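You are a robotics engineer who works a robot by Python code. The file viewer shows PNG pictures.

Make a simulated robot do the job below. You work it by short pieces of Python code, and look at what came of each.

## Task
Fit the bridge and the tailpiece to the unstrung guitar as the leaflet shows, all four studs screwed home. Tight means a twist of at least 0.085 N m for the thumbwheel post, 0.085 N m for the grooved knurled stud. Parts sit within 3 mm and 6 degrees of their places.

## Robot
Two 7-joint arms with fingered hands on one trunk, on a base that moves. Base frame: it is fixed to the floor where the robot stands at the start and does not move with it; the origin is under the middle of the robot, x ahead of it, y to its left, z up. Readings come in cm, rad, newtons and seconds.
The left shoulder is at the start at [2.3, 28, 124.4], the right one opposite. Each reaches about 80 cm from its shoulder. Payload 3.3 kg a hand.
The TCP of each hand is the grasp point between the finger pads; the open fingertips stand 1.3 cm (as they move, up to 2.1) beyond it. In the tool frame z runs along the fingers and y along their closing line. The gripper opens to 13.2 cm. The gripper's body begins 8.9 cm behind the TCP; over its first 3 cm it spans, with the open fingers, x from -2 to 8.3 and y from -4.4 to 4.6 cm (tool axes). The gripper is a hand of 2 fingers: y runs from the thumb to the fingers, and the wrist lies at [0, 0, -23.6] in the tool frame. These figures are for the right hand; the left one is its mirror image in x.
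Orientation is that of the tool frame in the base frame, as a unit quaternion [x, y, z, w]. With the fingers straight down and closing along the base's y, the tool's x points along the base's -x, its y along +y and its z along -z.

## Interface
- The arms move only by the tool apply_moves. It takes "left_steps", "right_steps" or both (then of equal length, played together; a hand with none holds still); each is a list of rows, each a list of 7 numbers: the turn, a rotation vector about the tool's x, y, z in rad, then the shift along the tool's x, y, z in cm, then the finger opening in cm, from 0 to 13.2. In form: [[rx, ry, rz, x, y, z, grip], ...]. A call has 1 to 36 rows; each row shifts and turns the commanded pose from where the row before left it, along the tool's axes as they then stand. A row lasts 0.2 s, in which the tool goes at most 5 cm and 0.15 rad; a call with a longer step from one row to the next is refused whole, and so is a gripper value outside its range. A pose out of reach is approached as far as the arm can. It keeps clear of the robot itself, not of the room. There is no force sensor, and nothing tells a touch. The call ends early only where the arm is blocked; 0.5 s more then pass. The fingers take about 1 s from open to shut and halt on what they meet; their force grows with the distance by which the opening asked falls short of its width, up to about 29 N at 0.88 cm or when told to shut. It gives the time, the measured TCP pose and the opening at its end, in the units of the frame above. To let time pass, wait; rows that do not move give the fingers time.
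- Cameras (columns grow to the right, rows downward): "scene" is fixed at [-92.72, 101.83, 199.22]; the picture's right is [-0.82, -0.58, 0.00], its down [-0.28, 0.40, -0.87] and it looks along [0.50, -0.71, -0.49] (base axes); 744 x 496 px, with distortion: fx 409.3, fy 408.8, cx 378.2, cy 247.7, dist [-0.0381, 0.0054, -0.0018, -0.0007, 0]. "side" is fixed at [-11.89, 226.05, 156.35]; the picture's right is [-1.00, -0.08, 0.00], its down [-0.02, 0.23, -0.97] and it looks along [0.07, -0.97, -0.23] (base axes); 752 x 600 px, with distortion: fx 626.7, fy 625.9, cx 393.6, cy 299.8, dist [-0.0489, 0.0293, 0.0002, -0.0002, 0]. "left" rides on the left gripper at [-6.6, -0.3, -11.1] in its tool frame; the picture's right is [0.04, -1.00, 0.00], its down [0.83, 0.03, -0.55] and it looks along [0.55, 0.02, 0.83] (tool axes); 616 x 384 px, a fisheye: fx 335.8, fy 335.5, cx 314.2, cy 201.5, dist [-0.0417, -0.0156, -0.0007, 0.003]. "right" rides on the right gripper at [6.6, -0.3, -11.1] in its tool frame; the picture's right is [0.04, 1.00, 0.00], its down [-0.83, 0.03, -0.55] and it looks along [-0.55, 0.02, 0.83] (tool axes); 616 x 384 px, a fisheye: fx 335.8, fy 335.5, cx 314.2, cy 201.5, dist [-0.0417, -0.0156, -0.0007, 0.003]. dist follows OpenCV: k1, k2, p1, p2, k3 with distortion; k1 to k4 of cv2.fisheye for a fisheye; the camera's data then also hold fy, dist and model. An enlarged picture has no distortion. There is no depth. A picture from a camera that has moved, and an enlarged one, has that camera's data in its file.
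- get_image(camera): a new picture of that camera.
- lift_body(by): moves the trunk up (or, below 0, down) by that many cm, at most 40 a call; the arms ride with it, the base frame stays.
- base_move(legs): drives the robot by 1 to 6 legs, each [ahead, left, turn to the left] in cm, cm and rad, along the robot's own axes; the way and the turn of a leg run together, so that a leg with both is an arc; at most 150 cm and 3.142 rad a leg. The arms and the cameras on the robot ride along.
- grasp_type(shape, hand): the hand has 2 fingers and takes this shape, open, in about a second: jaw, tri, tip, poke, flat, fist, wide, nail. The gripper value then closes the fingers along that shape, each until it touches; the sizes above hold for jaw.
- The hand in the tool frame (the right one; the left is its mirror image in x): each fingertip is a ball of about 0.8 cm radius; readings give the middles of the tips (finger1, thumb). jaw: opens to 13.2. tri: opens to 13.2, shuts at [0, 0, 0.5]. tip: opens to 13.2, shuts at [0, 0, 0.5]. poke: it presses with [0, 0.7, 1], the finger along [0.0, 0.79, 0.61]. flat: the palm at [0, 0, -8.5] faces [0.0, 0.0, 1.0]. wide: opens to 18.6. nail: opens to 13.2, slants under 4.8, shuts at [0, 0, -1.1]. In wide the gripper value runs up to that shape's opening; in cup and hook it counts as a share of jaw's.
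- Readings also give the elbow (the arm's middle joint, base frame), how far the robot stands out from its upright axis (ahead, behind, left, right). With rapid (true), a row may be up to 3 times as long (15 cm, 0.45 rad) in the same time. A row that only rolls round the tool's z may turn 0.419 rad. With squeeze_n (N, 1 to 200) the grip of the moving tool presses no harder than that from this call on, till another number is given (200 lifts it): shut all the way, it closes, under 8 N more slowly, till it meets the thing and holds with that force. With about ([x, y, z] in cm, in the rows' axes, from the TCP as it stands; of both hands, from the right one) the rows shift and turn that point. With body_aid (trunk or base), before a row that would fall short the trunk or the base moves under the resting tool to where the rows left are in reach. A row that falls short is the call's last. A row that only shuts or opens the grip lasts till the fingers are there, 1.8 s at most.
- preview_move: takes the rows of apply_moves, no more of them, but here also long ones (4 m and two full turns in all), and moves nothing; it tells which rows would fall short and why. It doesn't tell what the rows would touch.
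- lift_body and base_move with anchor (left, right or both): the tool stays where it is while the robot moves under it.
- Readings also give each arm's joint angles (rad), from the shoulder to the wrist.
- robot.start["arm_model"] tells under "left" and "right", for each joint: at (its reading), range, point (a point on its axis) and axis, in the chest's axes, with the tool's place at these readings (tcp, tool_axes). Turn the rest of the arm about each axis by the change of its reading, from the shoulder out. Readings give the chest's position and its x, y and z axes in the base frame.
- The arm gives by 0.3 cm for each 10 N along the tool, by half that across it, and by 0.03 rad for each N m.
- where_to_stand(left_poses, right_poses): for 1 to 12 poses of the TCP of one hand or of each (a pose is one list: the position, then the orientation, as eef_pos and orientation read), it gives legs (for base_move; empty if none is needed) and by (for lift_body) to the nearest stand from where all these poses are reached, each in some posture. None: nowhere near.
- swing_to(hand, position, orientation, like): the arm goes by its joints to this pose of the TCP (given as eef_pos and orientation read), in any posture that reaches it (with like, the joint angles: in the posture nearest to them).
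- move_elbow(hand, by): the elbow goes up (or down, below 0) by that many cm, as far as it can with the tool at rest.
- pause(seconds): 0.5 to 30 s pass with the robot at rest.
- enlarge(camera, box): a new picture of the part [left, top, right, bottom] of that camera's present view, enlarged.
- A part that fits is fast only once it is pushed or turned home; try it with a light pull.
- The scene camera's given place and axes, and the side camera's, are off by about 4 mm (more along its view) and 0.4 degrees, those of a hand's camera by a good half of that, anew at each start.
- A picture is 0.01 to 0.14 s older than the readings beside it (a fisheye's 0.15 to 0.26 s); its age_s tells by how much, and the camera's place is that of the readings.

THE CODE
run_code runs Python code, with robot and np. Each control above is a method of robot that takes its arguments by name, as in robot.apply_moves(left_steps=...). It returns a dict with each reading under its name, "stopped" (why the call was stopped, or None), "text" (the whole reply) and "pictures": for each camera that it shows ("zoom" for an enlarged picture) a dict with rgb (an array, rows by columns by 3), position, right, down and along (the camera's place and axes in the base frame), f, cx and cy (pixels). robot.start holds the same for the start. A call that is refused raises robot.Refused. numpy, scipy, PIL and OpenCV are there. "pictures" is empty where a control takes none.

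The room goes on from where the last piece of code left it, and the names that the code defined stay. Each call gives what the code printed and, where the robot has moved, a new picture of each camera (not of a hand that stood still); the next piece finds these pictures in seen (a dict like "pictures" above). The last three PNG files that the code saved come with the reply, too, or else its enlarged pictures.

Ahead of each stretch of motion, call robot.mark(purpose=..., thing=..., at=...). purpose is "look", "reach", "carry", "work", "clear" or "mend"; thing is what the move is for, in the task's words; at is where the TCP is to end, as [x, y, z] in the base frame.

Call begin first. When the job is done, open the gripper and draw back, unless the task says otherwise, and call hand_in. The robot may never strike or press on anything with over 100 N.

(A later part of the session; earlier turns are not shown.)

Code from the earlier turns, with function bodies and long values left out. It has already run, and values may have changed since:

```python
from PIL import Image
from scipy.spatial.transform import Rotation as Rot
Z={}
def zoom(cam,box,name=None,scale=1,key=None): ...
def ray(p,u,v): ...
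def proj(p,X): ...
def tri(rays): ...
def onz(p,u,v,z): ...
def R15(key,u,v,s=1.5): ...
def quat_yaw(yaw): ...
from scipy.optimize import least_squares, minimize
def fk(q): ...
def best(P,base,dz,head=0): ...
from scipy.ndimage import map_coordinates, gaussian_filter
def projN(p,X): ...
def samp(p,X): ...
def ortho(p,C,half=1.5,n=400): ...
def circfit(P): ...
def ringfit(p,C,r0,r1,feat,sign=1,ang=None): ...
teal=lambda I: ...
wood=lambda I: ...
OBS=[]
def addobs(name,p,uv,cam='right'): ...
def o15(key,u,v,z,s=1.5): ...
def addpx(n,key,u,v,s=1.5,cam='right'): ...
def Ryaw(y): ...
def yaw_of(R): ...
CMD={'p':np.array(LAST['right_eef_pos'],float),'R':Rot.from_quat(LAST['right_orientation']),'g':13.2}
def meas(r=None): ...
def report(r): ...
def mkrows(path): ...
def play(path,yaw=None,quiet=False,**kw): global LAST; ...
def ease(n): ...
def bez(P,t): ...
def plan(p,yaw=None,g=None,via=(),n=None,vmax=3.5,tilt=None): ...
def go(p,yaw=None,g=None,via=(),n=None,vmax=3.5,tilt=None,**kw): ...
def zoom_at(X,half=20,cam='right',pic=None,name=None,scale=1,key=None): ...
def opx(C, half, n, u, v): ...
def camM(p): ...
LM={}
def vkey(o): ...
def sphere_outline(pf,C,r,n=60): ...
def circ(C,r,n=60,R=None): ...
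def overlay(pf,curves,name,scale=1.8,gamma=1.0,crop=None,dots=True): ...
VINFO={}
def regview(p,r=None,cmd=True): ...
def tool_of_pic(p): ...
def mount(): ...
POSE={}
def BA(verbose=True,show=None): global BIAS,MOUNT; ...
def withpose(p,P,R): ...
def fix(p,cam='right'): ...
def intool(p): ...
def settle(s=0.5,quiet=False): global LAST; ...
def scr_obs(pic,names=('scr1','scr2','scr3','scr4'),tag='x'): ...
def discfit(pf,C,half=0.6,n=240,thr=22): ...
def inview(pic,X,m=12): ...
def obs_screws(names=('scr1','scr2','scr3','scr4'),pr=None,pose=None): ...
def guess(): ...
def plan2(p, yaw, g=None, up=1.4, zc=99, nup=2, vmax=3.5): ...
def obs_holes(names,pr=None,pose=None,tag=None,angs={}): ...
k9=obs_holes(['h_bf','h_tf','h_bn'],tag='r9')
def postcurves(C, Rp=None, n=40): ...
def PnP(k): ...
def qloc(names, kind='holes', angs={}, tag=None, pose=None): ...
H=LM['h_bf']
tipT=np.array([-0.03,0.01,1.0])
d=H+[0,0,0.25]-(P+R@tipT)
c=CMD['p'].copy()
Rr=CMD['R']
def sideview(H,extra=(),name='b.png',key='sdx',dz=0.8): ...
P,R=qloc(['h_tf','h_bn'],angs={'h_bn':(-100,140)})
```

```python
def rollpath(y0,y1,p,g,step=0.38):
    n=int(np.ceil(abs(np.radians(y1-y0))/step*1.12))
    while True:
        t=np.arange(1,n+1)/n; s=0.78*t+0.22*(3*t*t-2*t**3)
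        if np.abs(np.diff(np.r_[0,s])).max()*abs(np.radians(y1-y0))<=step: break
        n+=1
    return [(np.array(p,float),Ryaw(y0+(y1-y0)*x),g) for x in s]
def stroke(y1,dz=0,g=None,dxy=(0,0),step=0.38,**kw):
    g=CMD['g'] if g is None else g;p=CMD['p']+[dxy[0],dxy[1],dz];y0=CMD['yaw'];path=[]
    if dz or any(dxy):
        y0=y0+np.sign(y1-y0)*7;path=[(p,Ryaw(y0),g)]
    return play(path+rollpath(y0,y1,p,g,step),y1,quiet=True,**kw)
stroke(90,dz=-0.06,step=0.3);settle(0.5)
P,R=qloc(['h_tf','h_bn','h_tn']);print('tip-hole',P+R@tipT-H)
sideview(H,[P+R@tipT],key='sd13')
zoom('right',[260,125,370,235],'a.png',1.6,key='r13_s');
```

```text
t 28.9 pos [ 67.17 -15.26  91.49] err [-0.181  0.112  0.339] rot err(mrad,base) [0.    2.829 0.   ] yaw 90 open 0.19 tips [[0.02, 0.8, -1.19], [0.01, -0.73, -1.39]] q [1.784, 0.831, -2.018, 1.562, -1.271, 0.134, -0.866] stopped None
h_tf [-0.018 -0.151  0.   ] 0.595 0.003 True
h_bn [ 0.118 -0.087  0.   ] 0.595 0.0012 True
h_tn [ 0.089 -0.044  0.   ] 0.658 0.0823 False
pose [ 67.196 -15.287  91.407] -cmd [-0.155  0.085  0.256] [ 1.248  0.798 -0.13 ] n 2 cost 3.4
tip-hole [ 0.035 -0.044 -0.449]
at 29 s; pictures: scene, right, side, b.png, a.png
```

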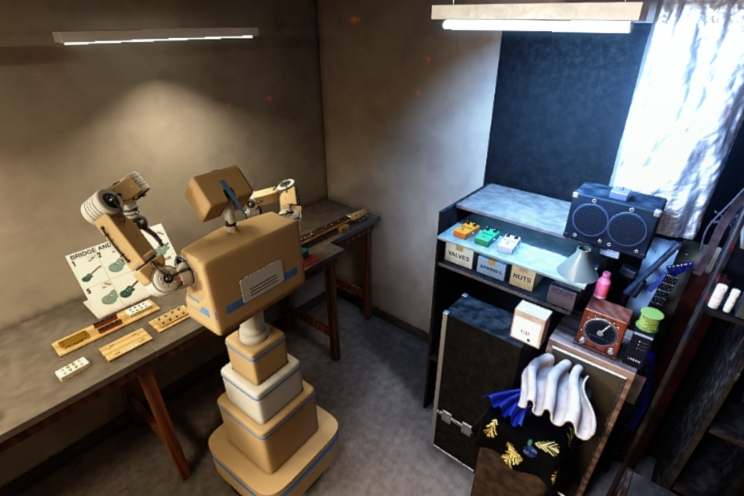

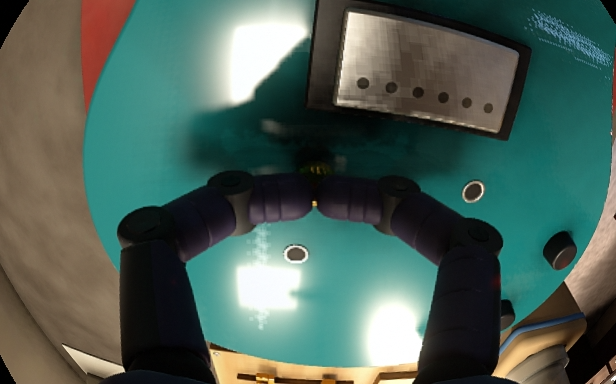

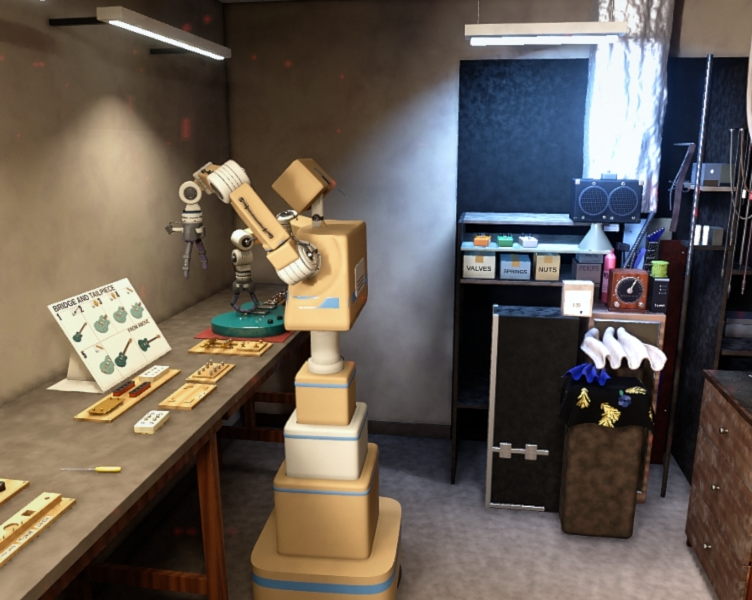

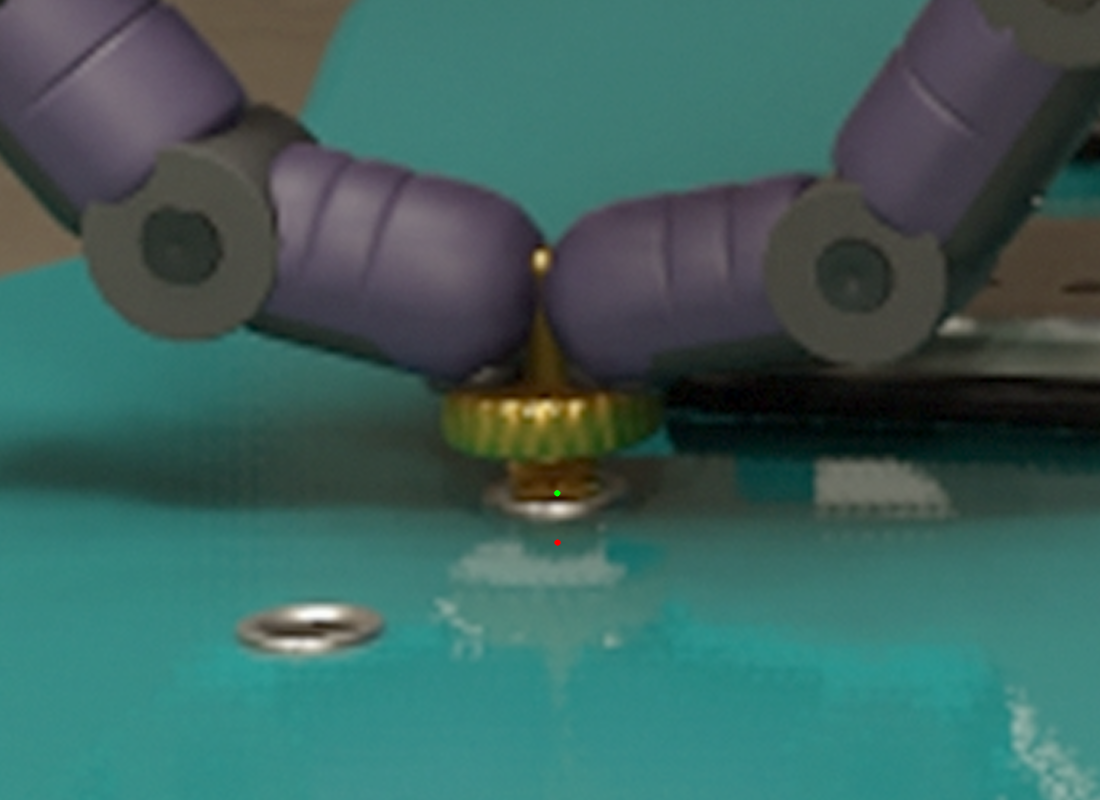

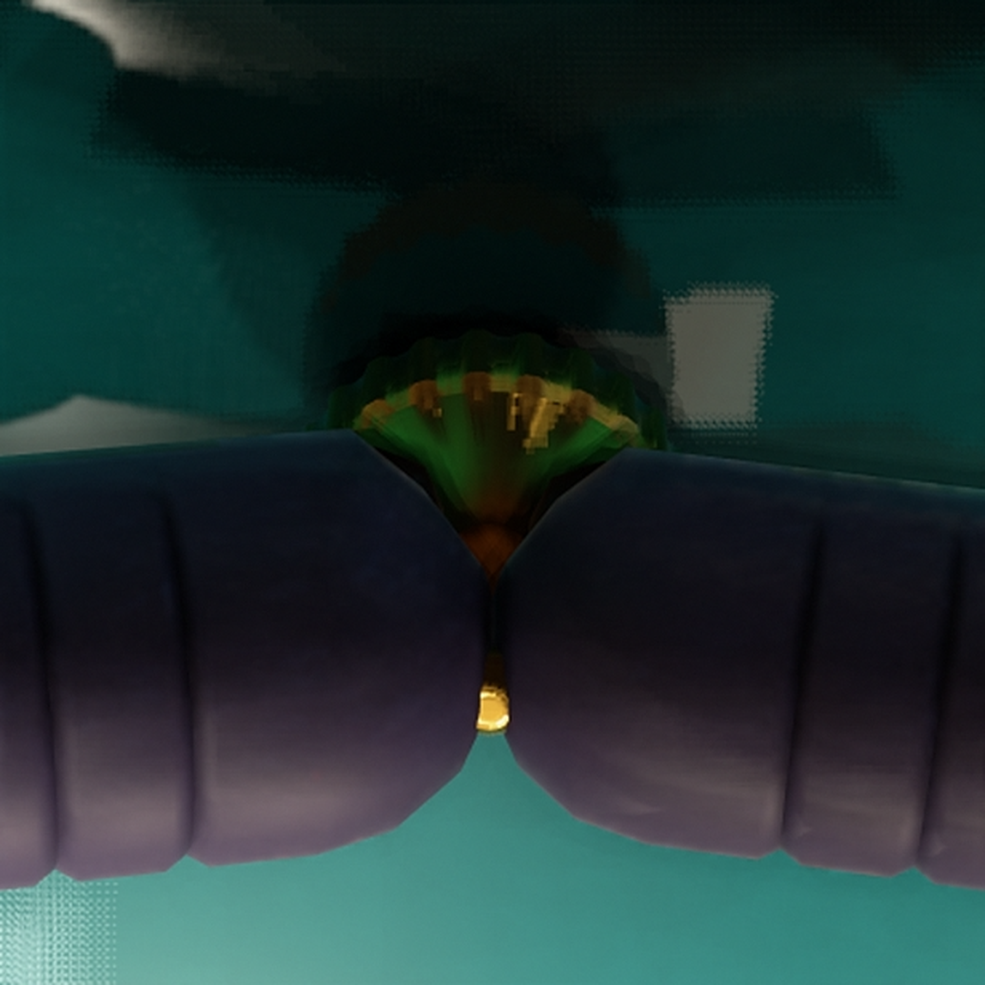

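```python
def wheel_bottom(p,H,r=0.9,lo=-0.15,hi=0.85,show=False):
    # height of the lower rim (near side) above H, from the gold/teal edge beside the thread
    pf=fix(p,'side');d=H-pf['position'];d[2]=0;d/=np.linalg.norm(d);s=np.array([d[1],-d[0],0]);out=[]
    zz=np.arange(lo,hi,0.005)
    for a in np.r_[np.linspace(-0.86,-0.62,6),np.linspace(0.62,0.86,6)]*r:
        X=H+s*a-d*np.sqrt(r*r-a*a)+zz[:,None]*[0,0,1]
        I=samp(pf,X);F=(I[:,0]+I[:,1]-2*I[:,2])/(I.sum(1)+30)
        G=gaussian_filter(F,6,order=1,mode='nearest');out.append(zz[G.argmax()])
    if show: print(np.round(out,3))
    return np.median(out)
stroke(-112,dz=-0.04);settle(0.5)
sideview(H,key='sd14')
for k in ['sd11','sd12','sd13','sd14']: print(k,wheel_bottom(Z[k],H,show=True))
P,R=qloc(['h_tf','h_bn','h_tn']);print('tip-hole',P+R@tipT-H)
zoom('right',[260,125,370,235],'a.png',1.6,key='r14_s');
```

```text
t 32.3 pos [ 67.19 -15.21  91.45] err [-0.161  0.162  0.339] rot err(mrad,base) [1.079 5.551 1.38 ] yaw -112 open 0.2 tips [[-0.02, 0.68, -1.22], [0.0, -0.76, -1.2]] q [1.777, 0.833, -1.99, 1.559, -1.297, 0.133, 2.656] stopped None
[0.785 0.77  0.77  0.77  0.765 0.76  0.755 0.755 0.76  0.76  0.76  0.77 ]
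sd11 0.7625000000000008
[0.6   0.585 0.58  0.585 0.58  0.58  0.605 0.605 0.61  0.615 0.615 0.625]
sd12 0.6025000000000007
[0.595 0.55  0.545 0.56  0.53  0.535 0.56  0.56  0.56  0.565 0.565 0.575]
sd13 0.5600000000000006
[0.49  0.48  0.475 0.47  0.465 0.455 0.49  0.495 0.515 0.515 0.52  0.53 ]
sd14 0.49000000000000055
h_tf [ 0.044 -0.047  0.   ] 0.592 0.0019 True
h_bn [-0.083  0.045  0.   ] 0.624 0.0949 False
h_tn [ 0.237 -0.06   0.   ] 0.588 0.0027 True
pose [ 67.172 -15.182  91.41 ] -cmd [-0.179  0.19   0.299] [ 0.798  4.672 -1.113] n 2 cost 4.1
tip-hole [ 0.015 -0.002 -0.445]
at 32 s; pictures: scene, right, side, b.png, a.png
```

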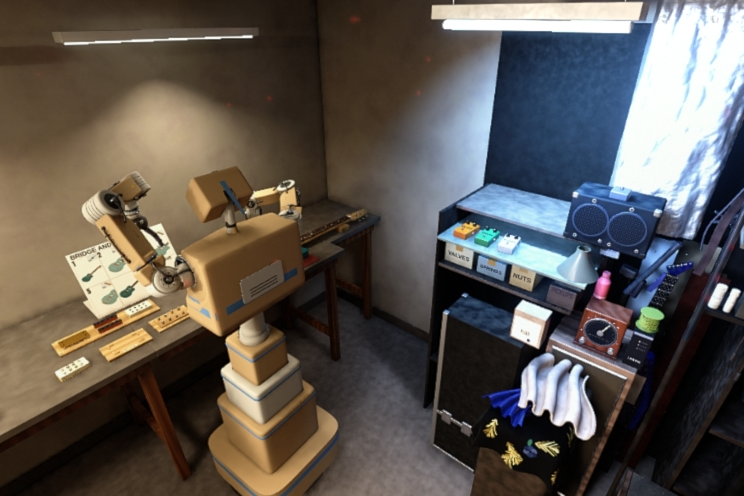

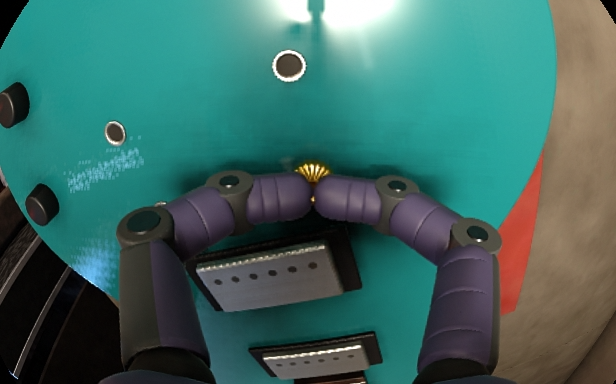

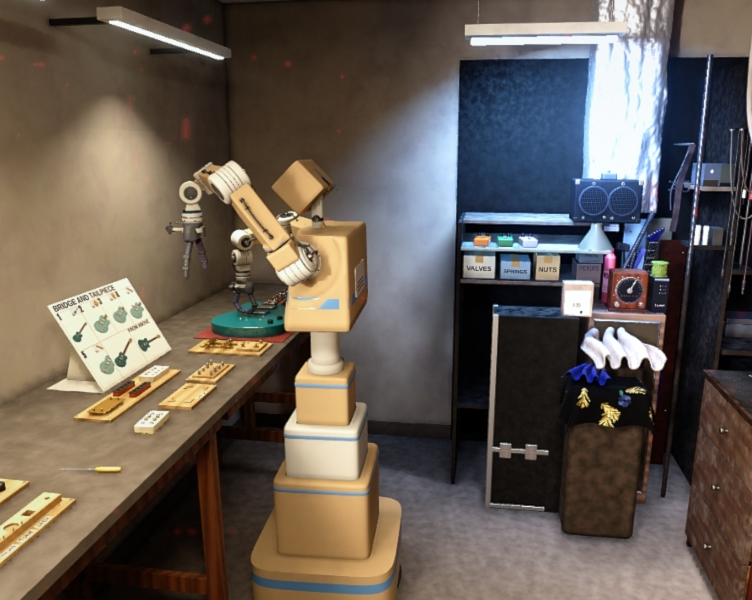

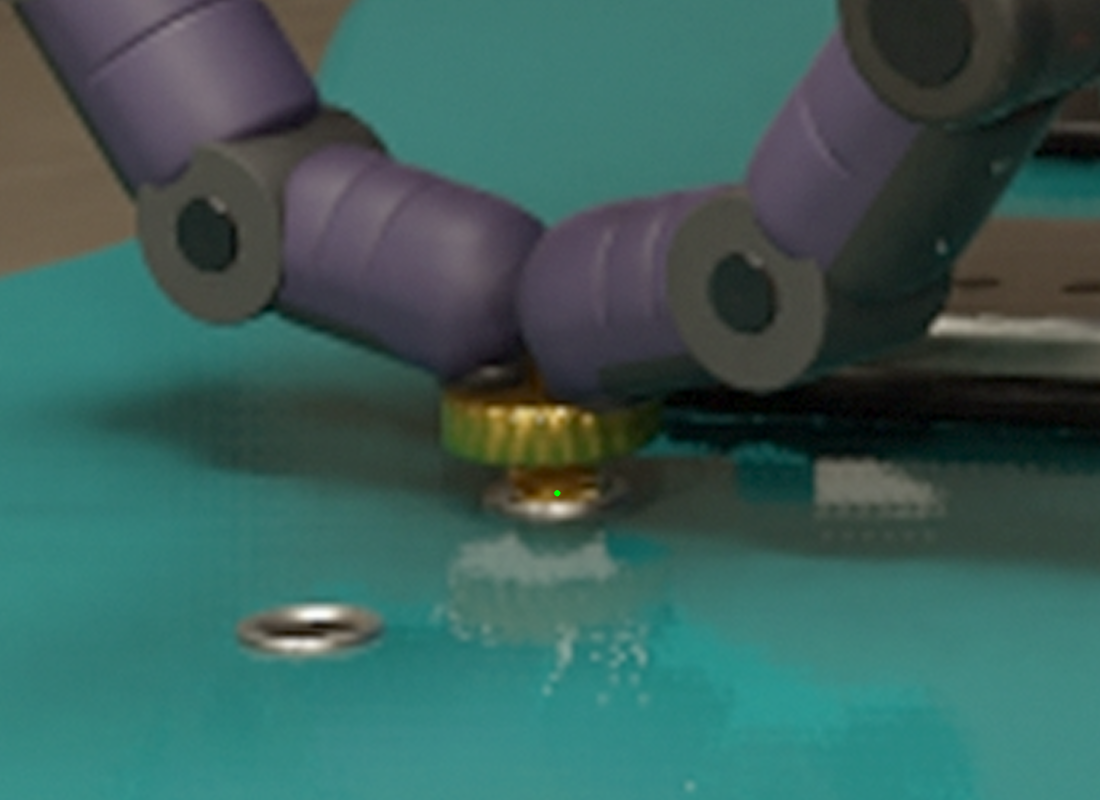

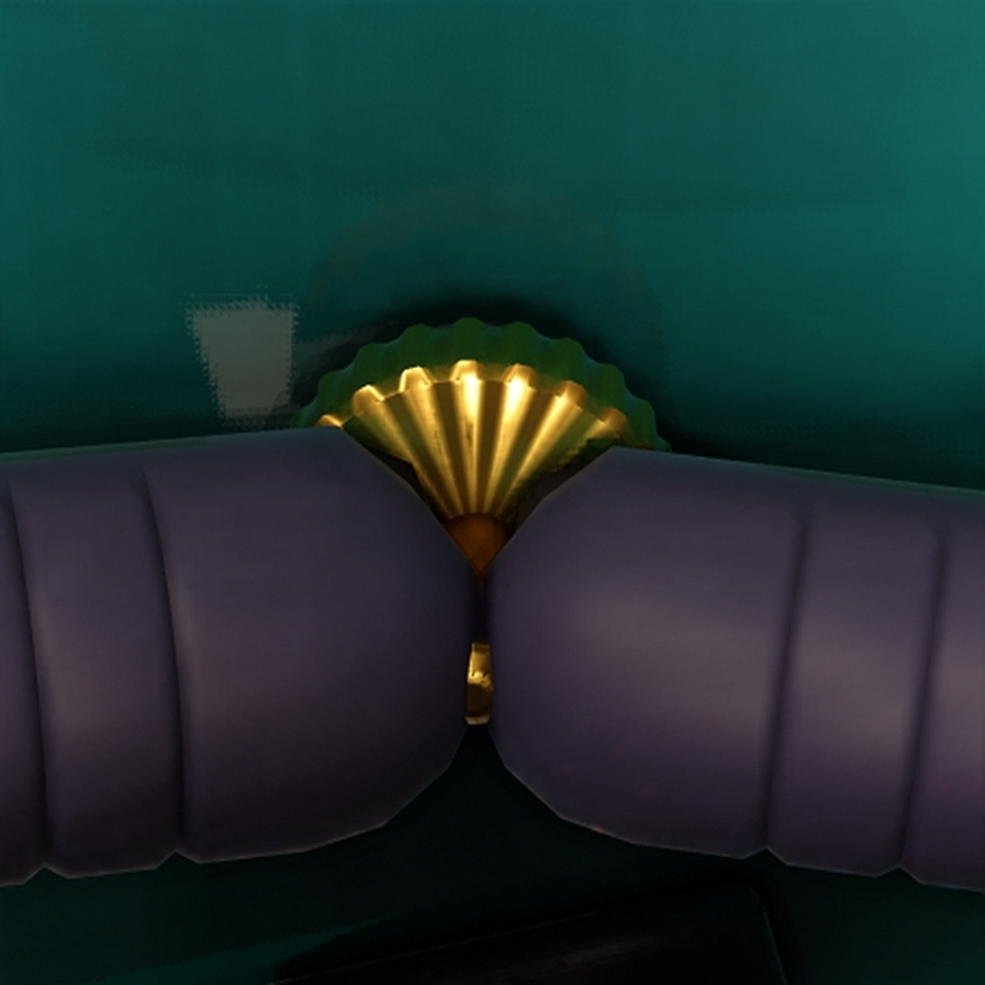

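```python
def unwind(y0,gopen,lift,sink,dxy=(0,0)):
    p=CMD['p'].copy();R=CMD['R'];y=CMD['yaw']
    path=[(p+[0,0,lift*0.4],R,gopen),(p+[0,0,lift*0.8],R,gopen),(p+[0,0,lift],Ryaw(y+5),gopen)]
    path+=rollpath(y+5,y0-9,p+[0,0,lift],gopen,0.415)
    q=p+[dxy[0],dxy[1],-sink]
    path+=[((p+[0,0,lift]+q)/2,Ryaw(y0-2),gopen),(q,Ryaw(y0),gopen)]
    return path
def cycle(y0,y1,gopen=1.0,lift=0.42,sink=0.11,sq=8,dxy=(0,0)):
    path=unwind(y0,gopen,lift,sink,dxy)
    path+=[(path[-1][0],path[-1][1],0.0)]
    r=play(path,y0,quiet=True,squeeze_n=sq);print('regrip',r['right_opening'],r['right_fingertips'],r['right_joint angles'][6],r['stopped'])
    if r['stopped']: return r
    r=stroke(y1,step=0.4)
    return r
cycle(208,-120);settle(0.5)
sideview(H,key='sd15');print(wheel_bottom(Z['sd15'],H,show=True))
P,R=qloc(['h_tf','h_tn']);print('tip-hole',P+R@tipT-H)
zoom('right',[260,125,370,235],'a.png',1.6,key='r15_s');
```

```text
regrip 0.23 [[0.0, 0.96, -1.11], [0.0, -0.86, -1.08]] -2.864 None
t 41.6 pos [ 67.3  -15.28  91.31] err [-0.051  0.092  0.309] rot err(mrad,base) [-0.268  4.465 -4.439] yaw -120 open 0.22 tips [[-0.04, 0.7, -1.17], [-0.01, -0.85, -1.25]] q [1.731, 0.84, -1.922, 1.546, -1.332, 0.103, 2.784] stopped None
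[0.4   0.405 0.385 0.38  0.395 0.36  0.37  0.39  0.39  0.4   0.405 0.455]
0.39250000000000046
h_tf [ 0.005 -0.049  0.   ] 0.589 0.0021 True
h_tn [ 0.242 -0.08   0.   ] 0.606 0.0155 False
pose [ 67.22  -15.192  91.271] -cmd [-0.131  0.18   0.27 ] [ 0.474  3.316 -2.793] n 1 cost 4.5
tip-hole [ 0.06  -0.011 -0.584]
at 42 s; pictures: scene, right, side, b.png, a.png
```

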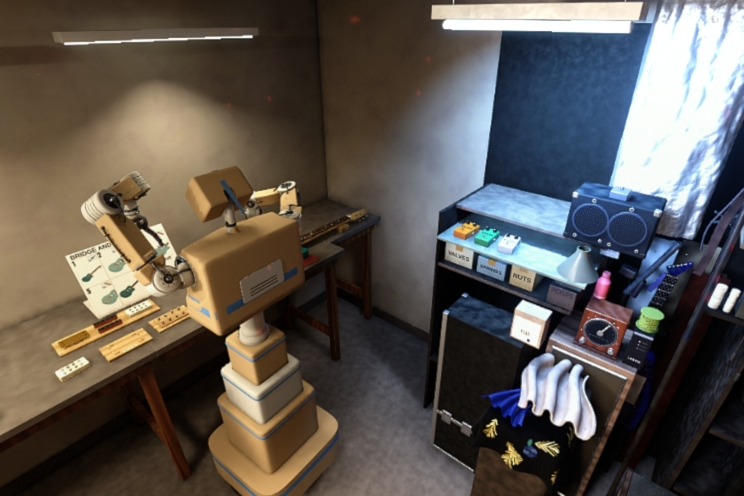

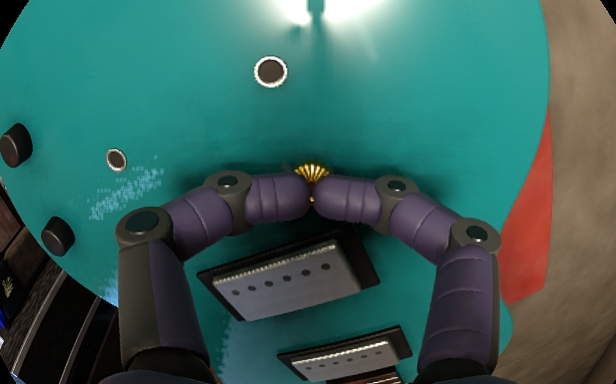

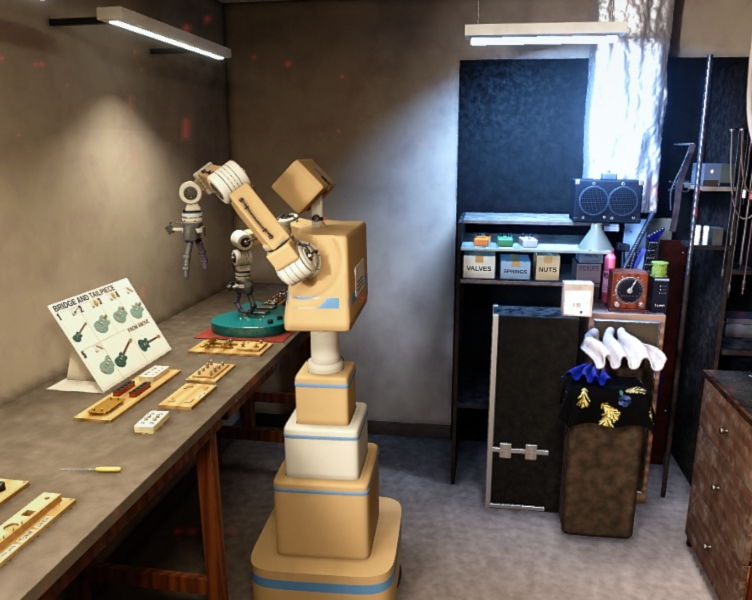

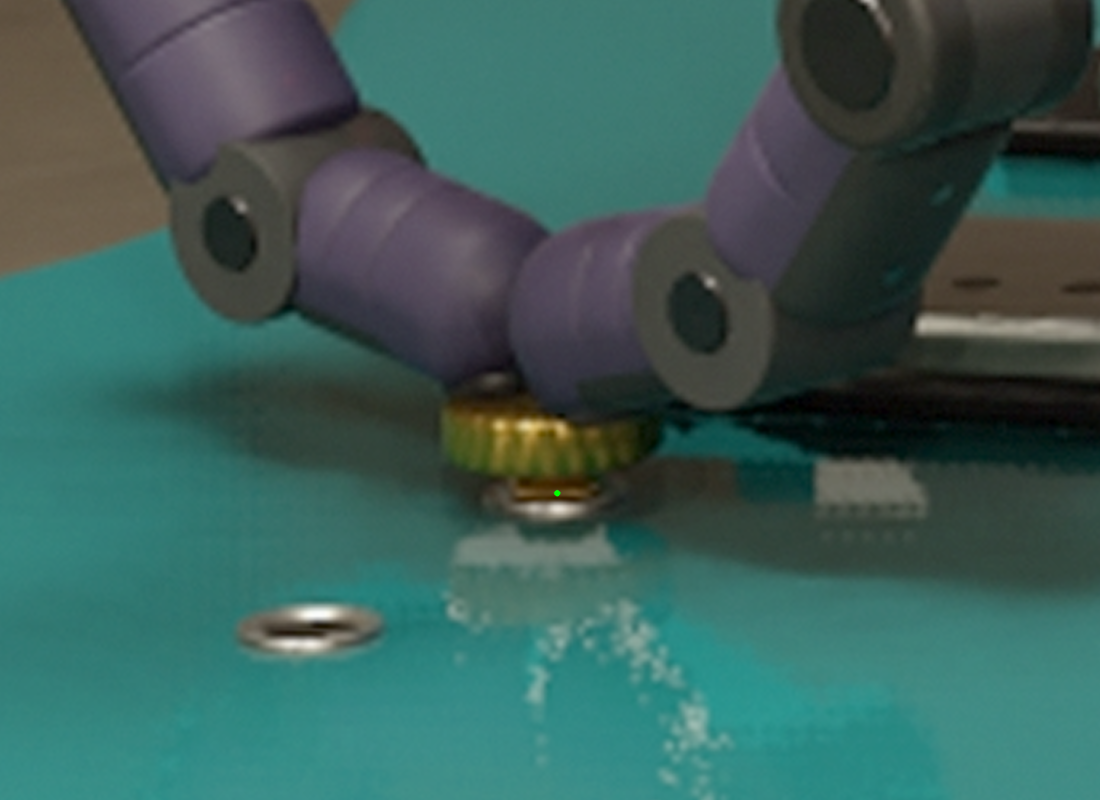

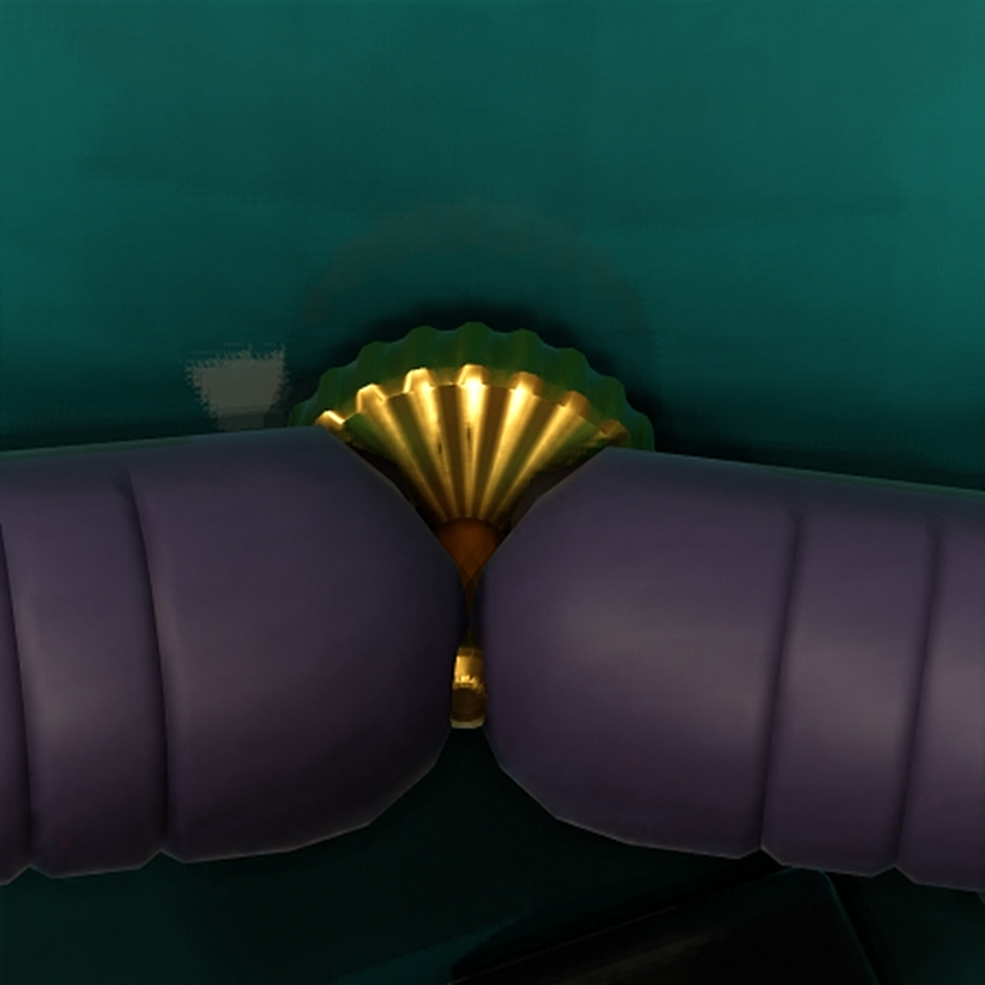

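```python
ims=[]
for i in range(2):
    cycle(208,-120,sink=0.10);settle(0.5)
    ims.append(sideview(H,key='sd16_%d'%i,name=None)[200:600,250:850]);h=wheel_bottom(Z['sd16_%d'%i],H,show=True);print(h)
Image.fromarray(np.hstack(ims)).save('b.png')
zoom('right',[260,125,370,235],'a.png',1.6,key='r16_s');
```

```text
regrip 0.22 [[0.0, 0.9, -1.11], [0.07, -0.87, -1.12]] -2.848 None
t 50.9 pos [ 67.27 -15.3   91.2 ] err [-0.081  0.072  0.299] rot err(mrad,base) [-2.001  3.465  2.759] yaw -120 open 0.22 tips [[-0.01, 0.65, -1.19], [0.0, -0.88, -1.39]] q [1.758, 0.834, -1.97, 1.553, -1.304, 0.119, 2.786] stopped None
[ 0.345  0.32   0.29   0.265  0.28   0.31   0.31   0.3    0.3   -0.085 -0.1   -0.115]
0.2950000000000004
regrip 0.19 [[0.06, 0.76, -1.11], [0.1, -0.87, -1.09]] -2.857 None
t 60.5 pos [ 67.31 -15.06  91.12] err [-0.041  0.312  0.319] rot err(mrad,base) [-1.999  3.462  1.757] yaw -120 open 0.19 tips [[0.0, 0.71, -1.2], [-0.03, -0.89, -1.18]] q [1.749, 0.833, -1.969, 1.55, -1.297, 0.113, 2.787] stopped None
[ 0.215  0.205  0.205  0.2    0.19   0.195  0.185  0.2    0.035  0.01  -0.005 -0.02 ]
0.1925000000000003
at 60 s; pictures: scene, side, b.png, a.png
```

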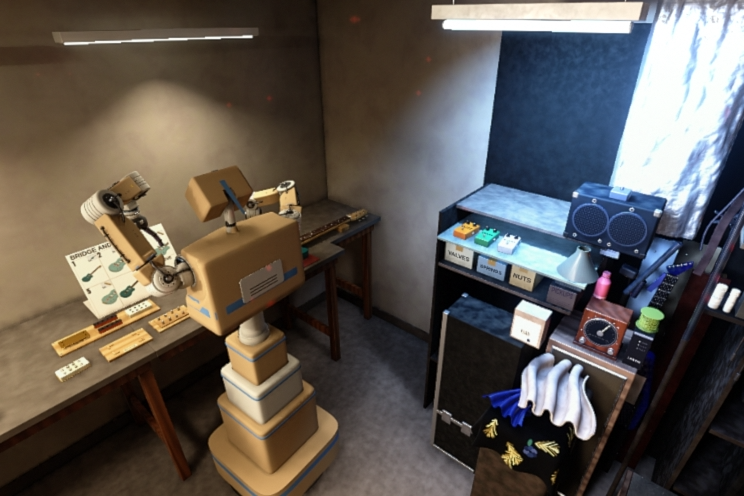

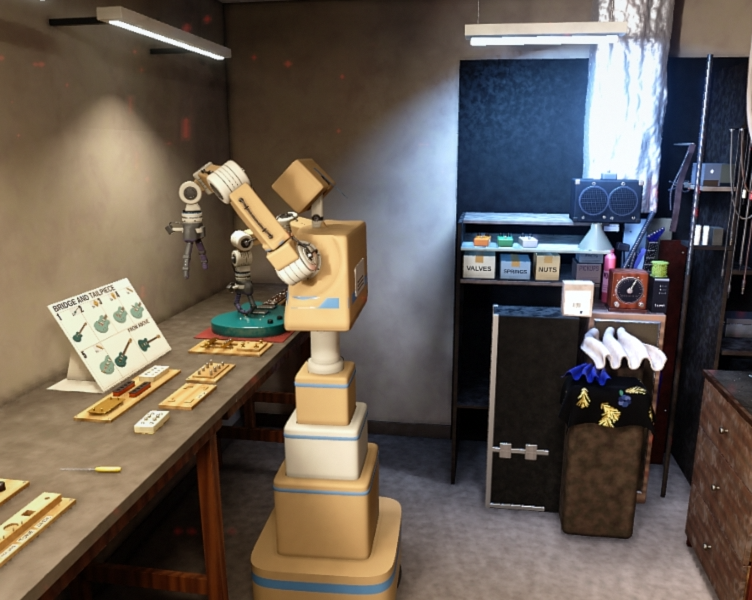

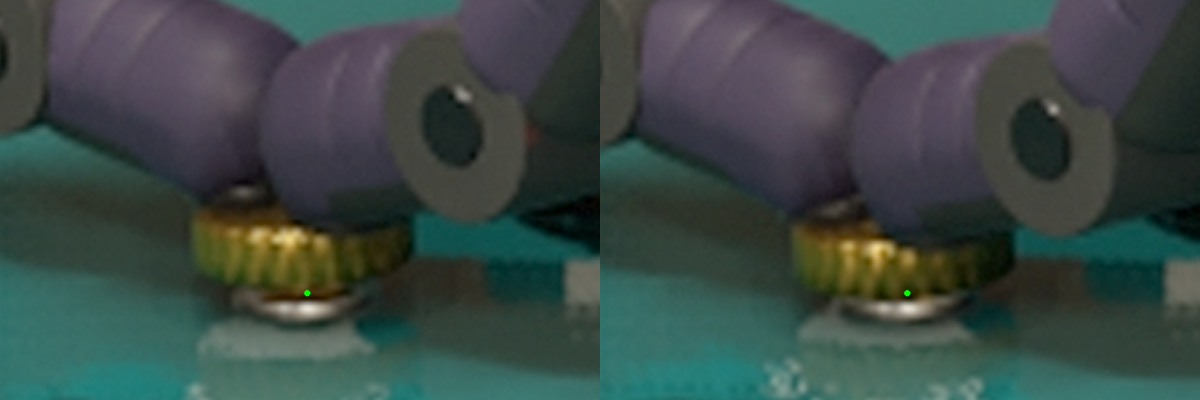

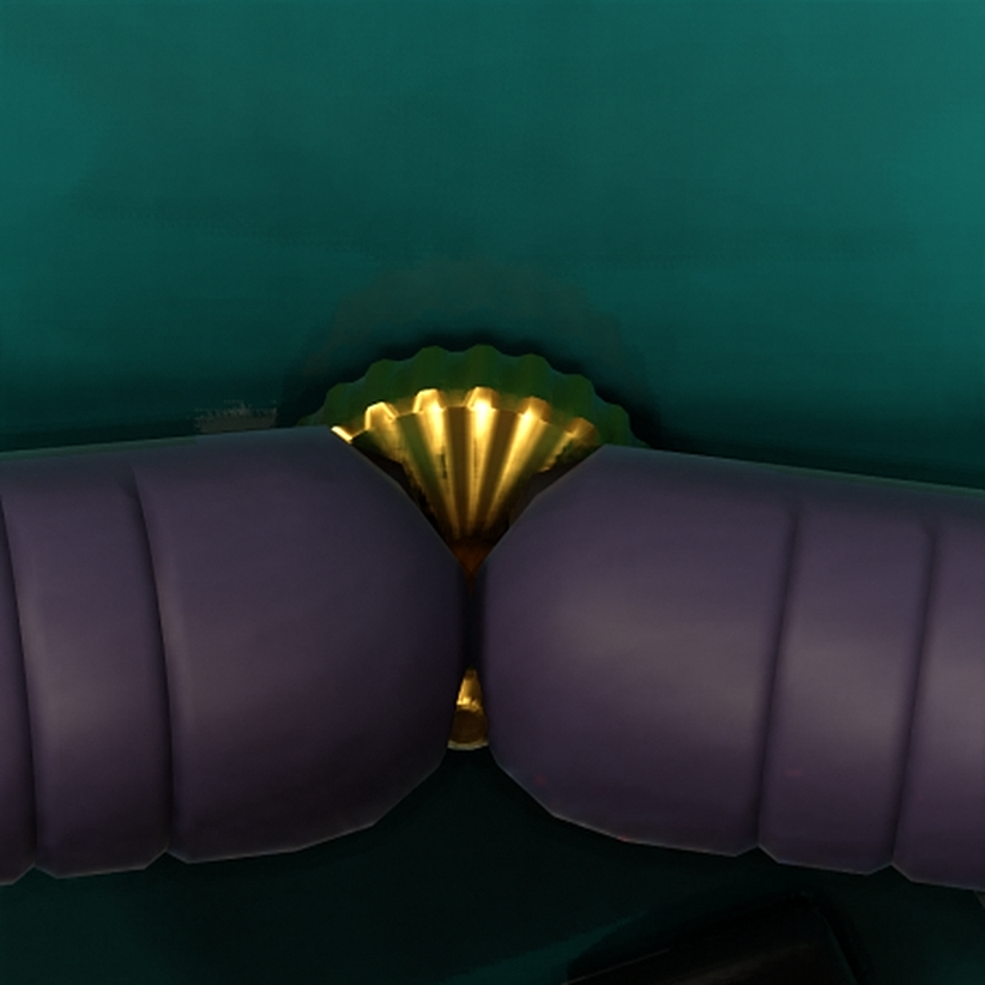

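```python
cycle(208,-120,sink=0.09,dxy=(0,-0.03));settle(0.5)
im=sideview(H,key='sd17');h=wheel_bottom(Z['sd17'],H,show=True);print(h)
zoom('right',[260,125,370,235],'a.png',1.6,key='r17_s');
```

```text
regrip 0.22 [[-0.04, 0.81, -1.08], [0.04, -1.14, -1.15]] -2.861 None
t 69.8 pos [ 67.25 -15.26  90.99] err [-0.101  0.142  0.279] rot err(mrad,base) [-0.268  4.465 -4.439] yaw -120 open 0.24 tips [[0.01, 0.68, -1.22], [0.0, -0.86, -1.37]] q [1.728, 0.84, -1.927, 1.546, -1.325, 0.099, 2.787] stopped None
[0.13  0.125 0.12  0.125 0.125 0.11  0.1   0.105 0.105 0.085 0.085 0.035]
0.10750000000000023
at 70 s; pictures: scene, side, b.png, a.png
```

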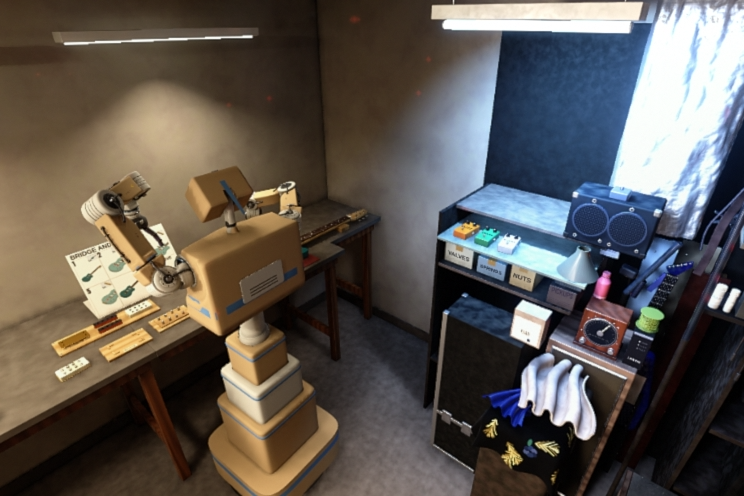

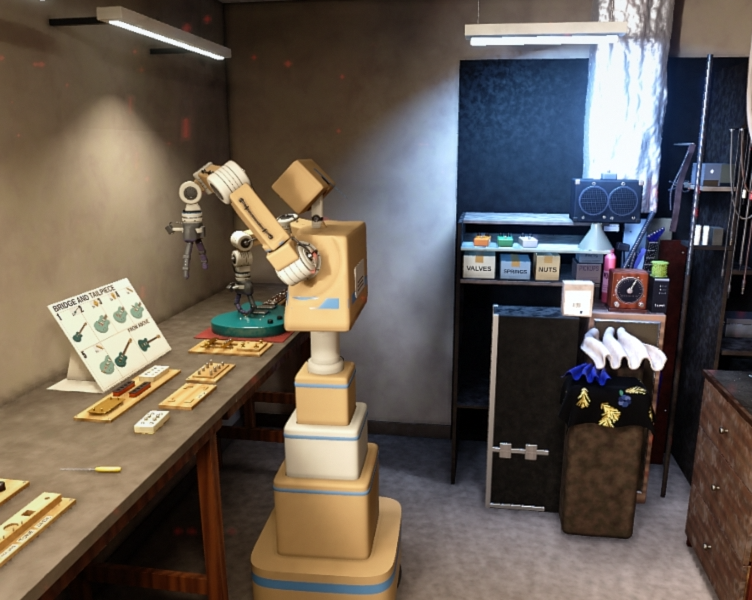

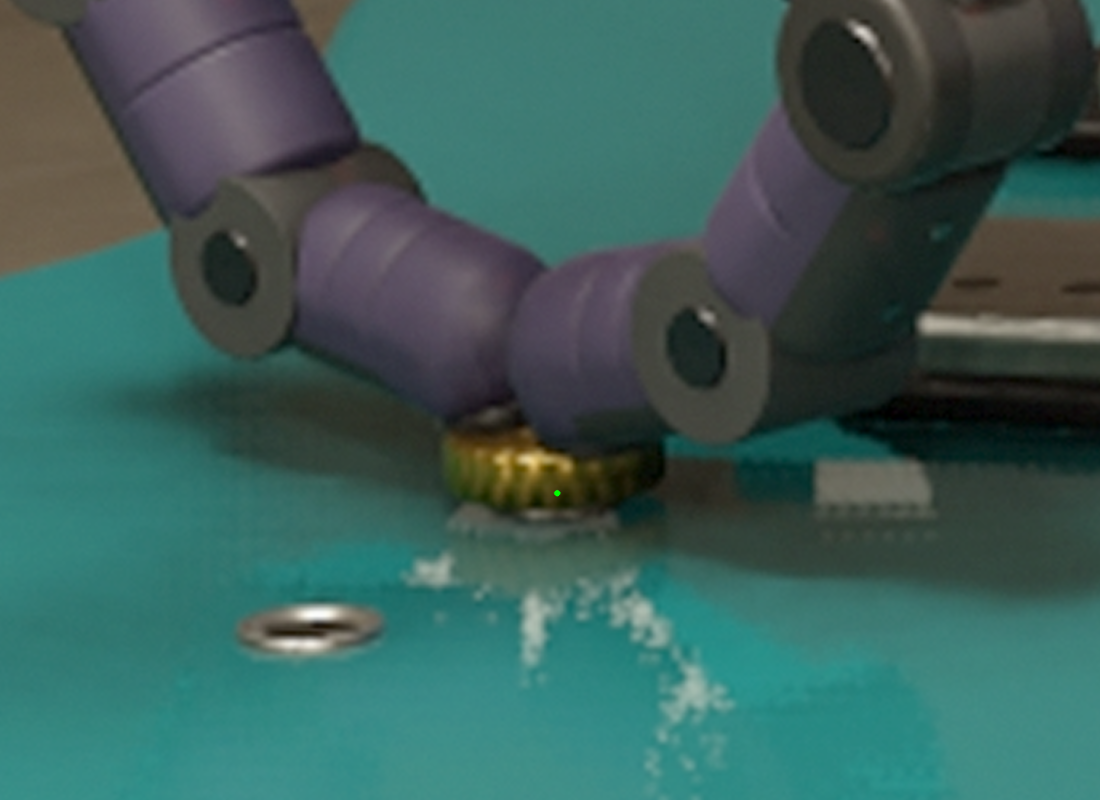

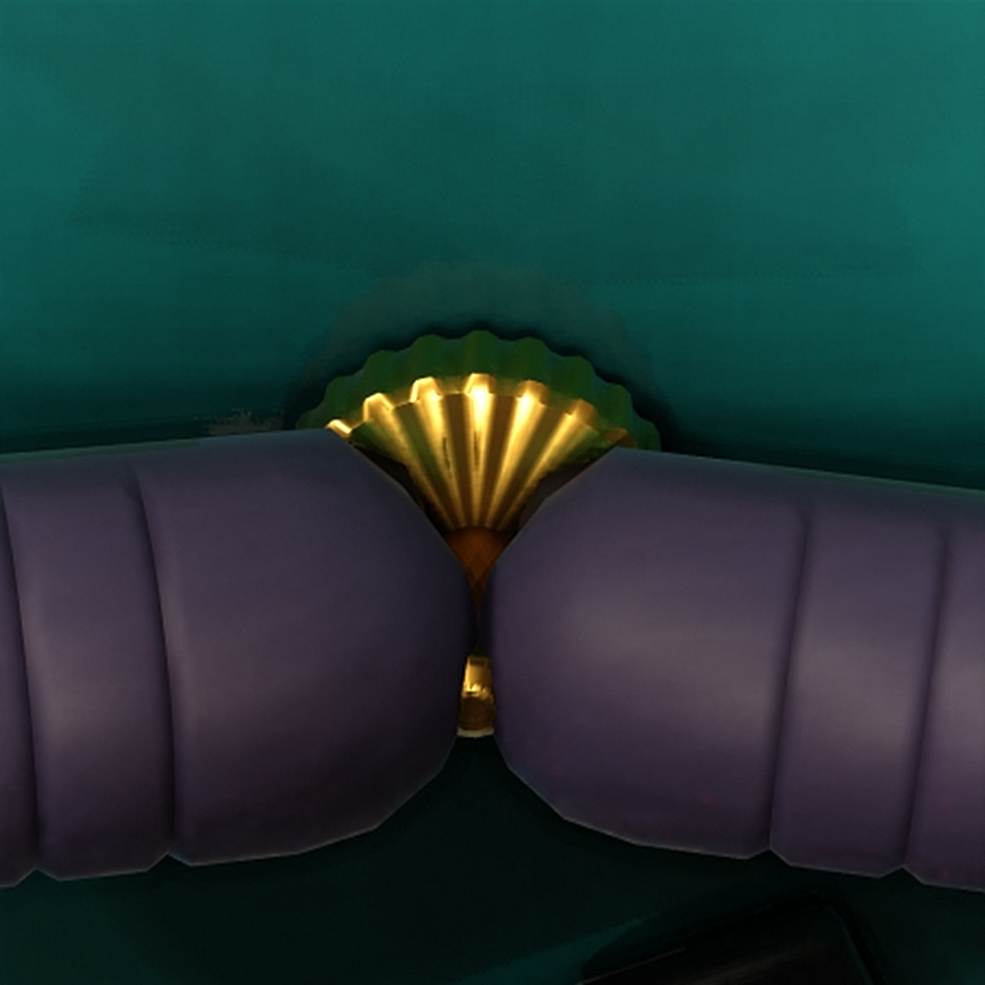

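```python
def knurl(key=None):
    p=zoom('right',[284,145,344,195],key=key);im=p['rgb'].astype(float)[60:460,:]
    m=np.percentile(im[100:250,200:420],95)
    return (255*np.clip(im/max(m,40),0,1)**0.6).astype(np.uint8)
def regrip(y0,gopen=1.0,lift=0.42,sink=0.1,sq=8,dxy=(0,0)):
    path=unwind(y0,gopen,lift,sink,dxy);path+=[(path[-1][0],path[-1][1],0.0)]
    r=play(path,y0,quiet=True,squeeze_n=sq);print('regrip',r['right_opening'],r['right_fingertips'],r['right_joint angles'][6],r['stopped'])
regrip(208,sink=0.06,sq=10);settle(0.5,True);ims=[knurl()]
stroke(208-37.5);settle(0.5);ims.append(knurl())
Image.fromarray(np.vstack(ims)).save('a.png')
```

```text
regrip 0.07 [[0.0, 0.91, -1.04], [0.01, -0.84, -1.14]] -2.84 None
t 76.8 pos [ 67.24 -15.29  90.98] err [-0.111  0.112  0.329] rot err(mrad,base) [ 0.331  3.984 -0.31 ] yaw 170.5 open 0.16 tips [[0.05, 0.75, -1.25], [-0.02, -0.82, -1.35]] q [1.868, 0.801, -2.166, 1.59, -1.178, 0.183, -2.224] stopped None
at 77 s; pictures: scene, right, side, a.png
```

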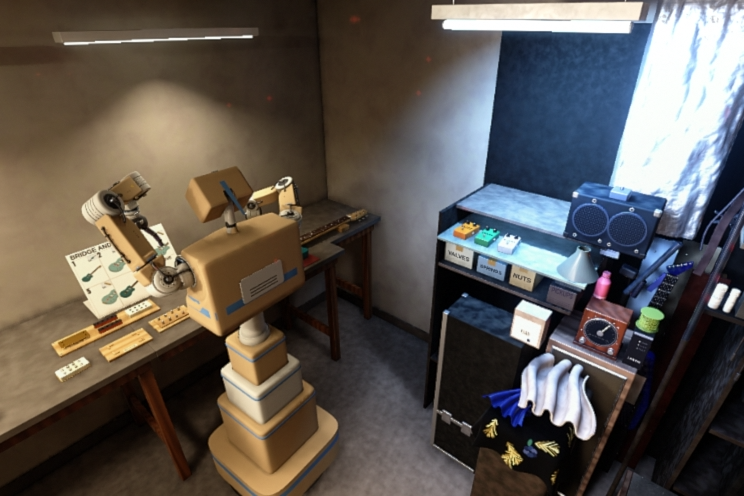

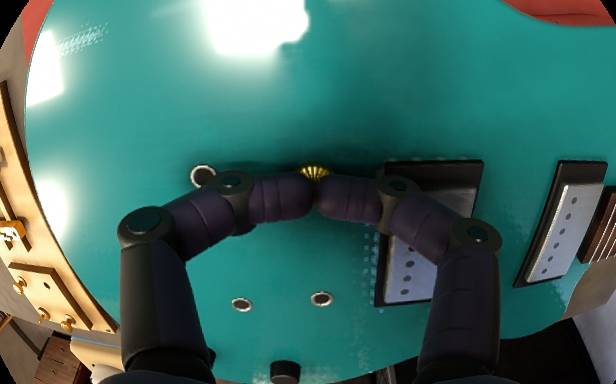

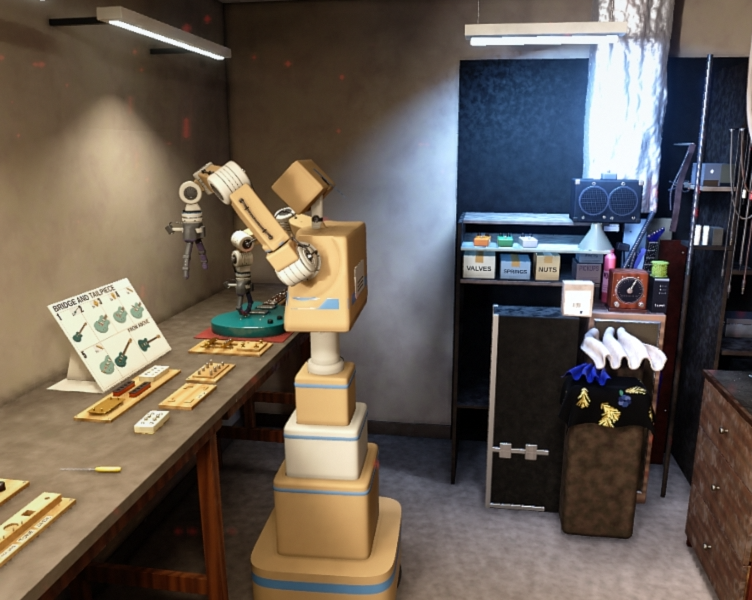

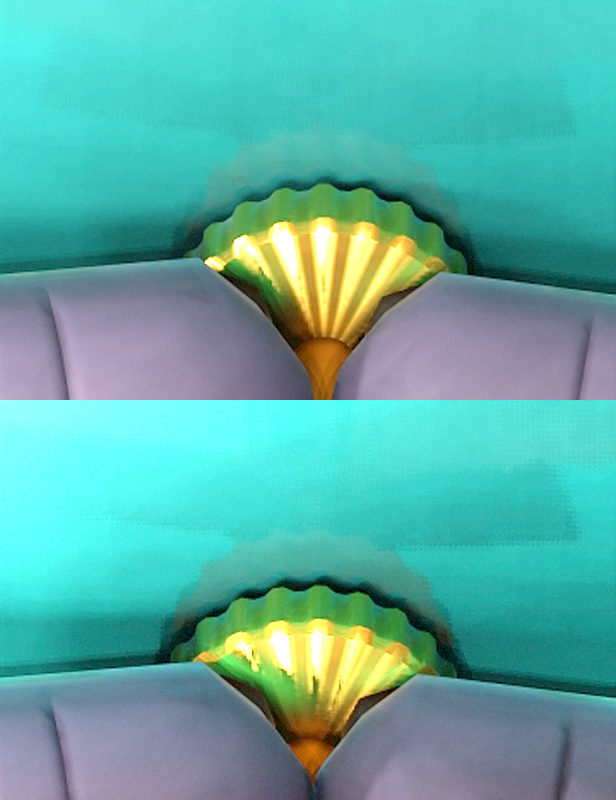

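```python
def angprof(pf,C,r0,r1,n=720):
    th=np.linspace(0,2*np.pi,n,endpoint=False);rr=np.linspace(r0,r1,8)
    X=np.stack([C[0]+np.cos(th)[:,None]*rr,C[1]+np.sin(th)[:,None]*rr,np.full((n,8),C[2])],-1)
    return th,samp(pf,X).mean((1,2))
for key,n,dz,r in [('r5_s','postA_tip',1.12,(0.55,0.8)),('r4_s','studA_top',0,(0.45,0.7))]:
    th,I=angprof(fix(Z[key]),LM[n]-[0,0,dz],*r);F=np.abs(np.fft.rfft(np.log(I+10)));print(n,np.argsort(-F[10:60])[:4]+10)
Z['k18']=zoom('right',[284,145,344,195]);P,R=qloc(['h_tn','h_bn'])
sideview(H,key='sd18');print(wheel_bottom(Z['sd18'],H,show=True))
```

```text
postA_tip [26 27 22 48]
studA_top [24 27 26 25]
h_tn [ 0.293 -0.253  0.   ] 0.592 0.0033 True
h_bn [ 0.29  -0.141  0.   ] 0.591 0.0032 True
pose [ 67.22  -15.189  90.976] -cmd [-0.13   0.213  0.325] [ 0.936  1.574 -1.487] n 2 cost 5.5
[0.14  0.12  0.125 0.13  0.145 0.2   0.07  0.1   0.09  0.08  0.08  0.07 ]
0.11000000000000024
at 77 s; pictures: b.png
```

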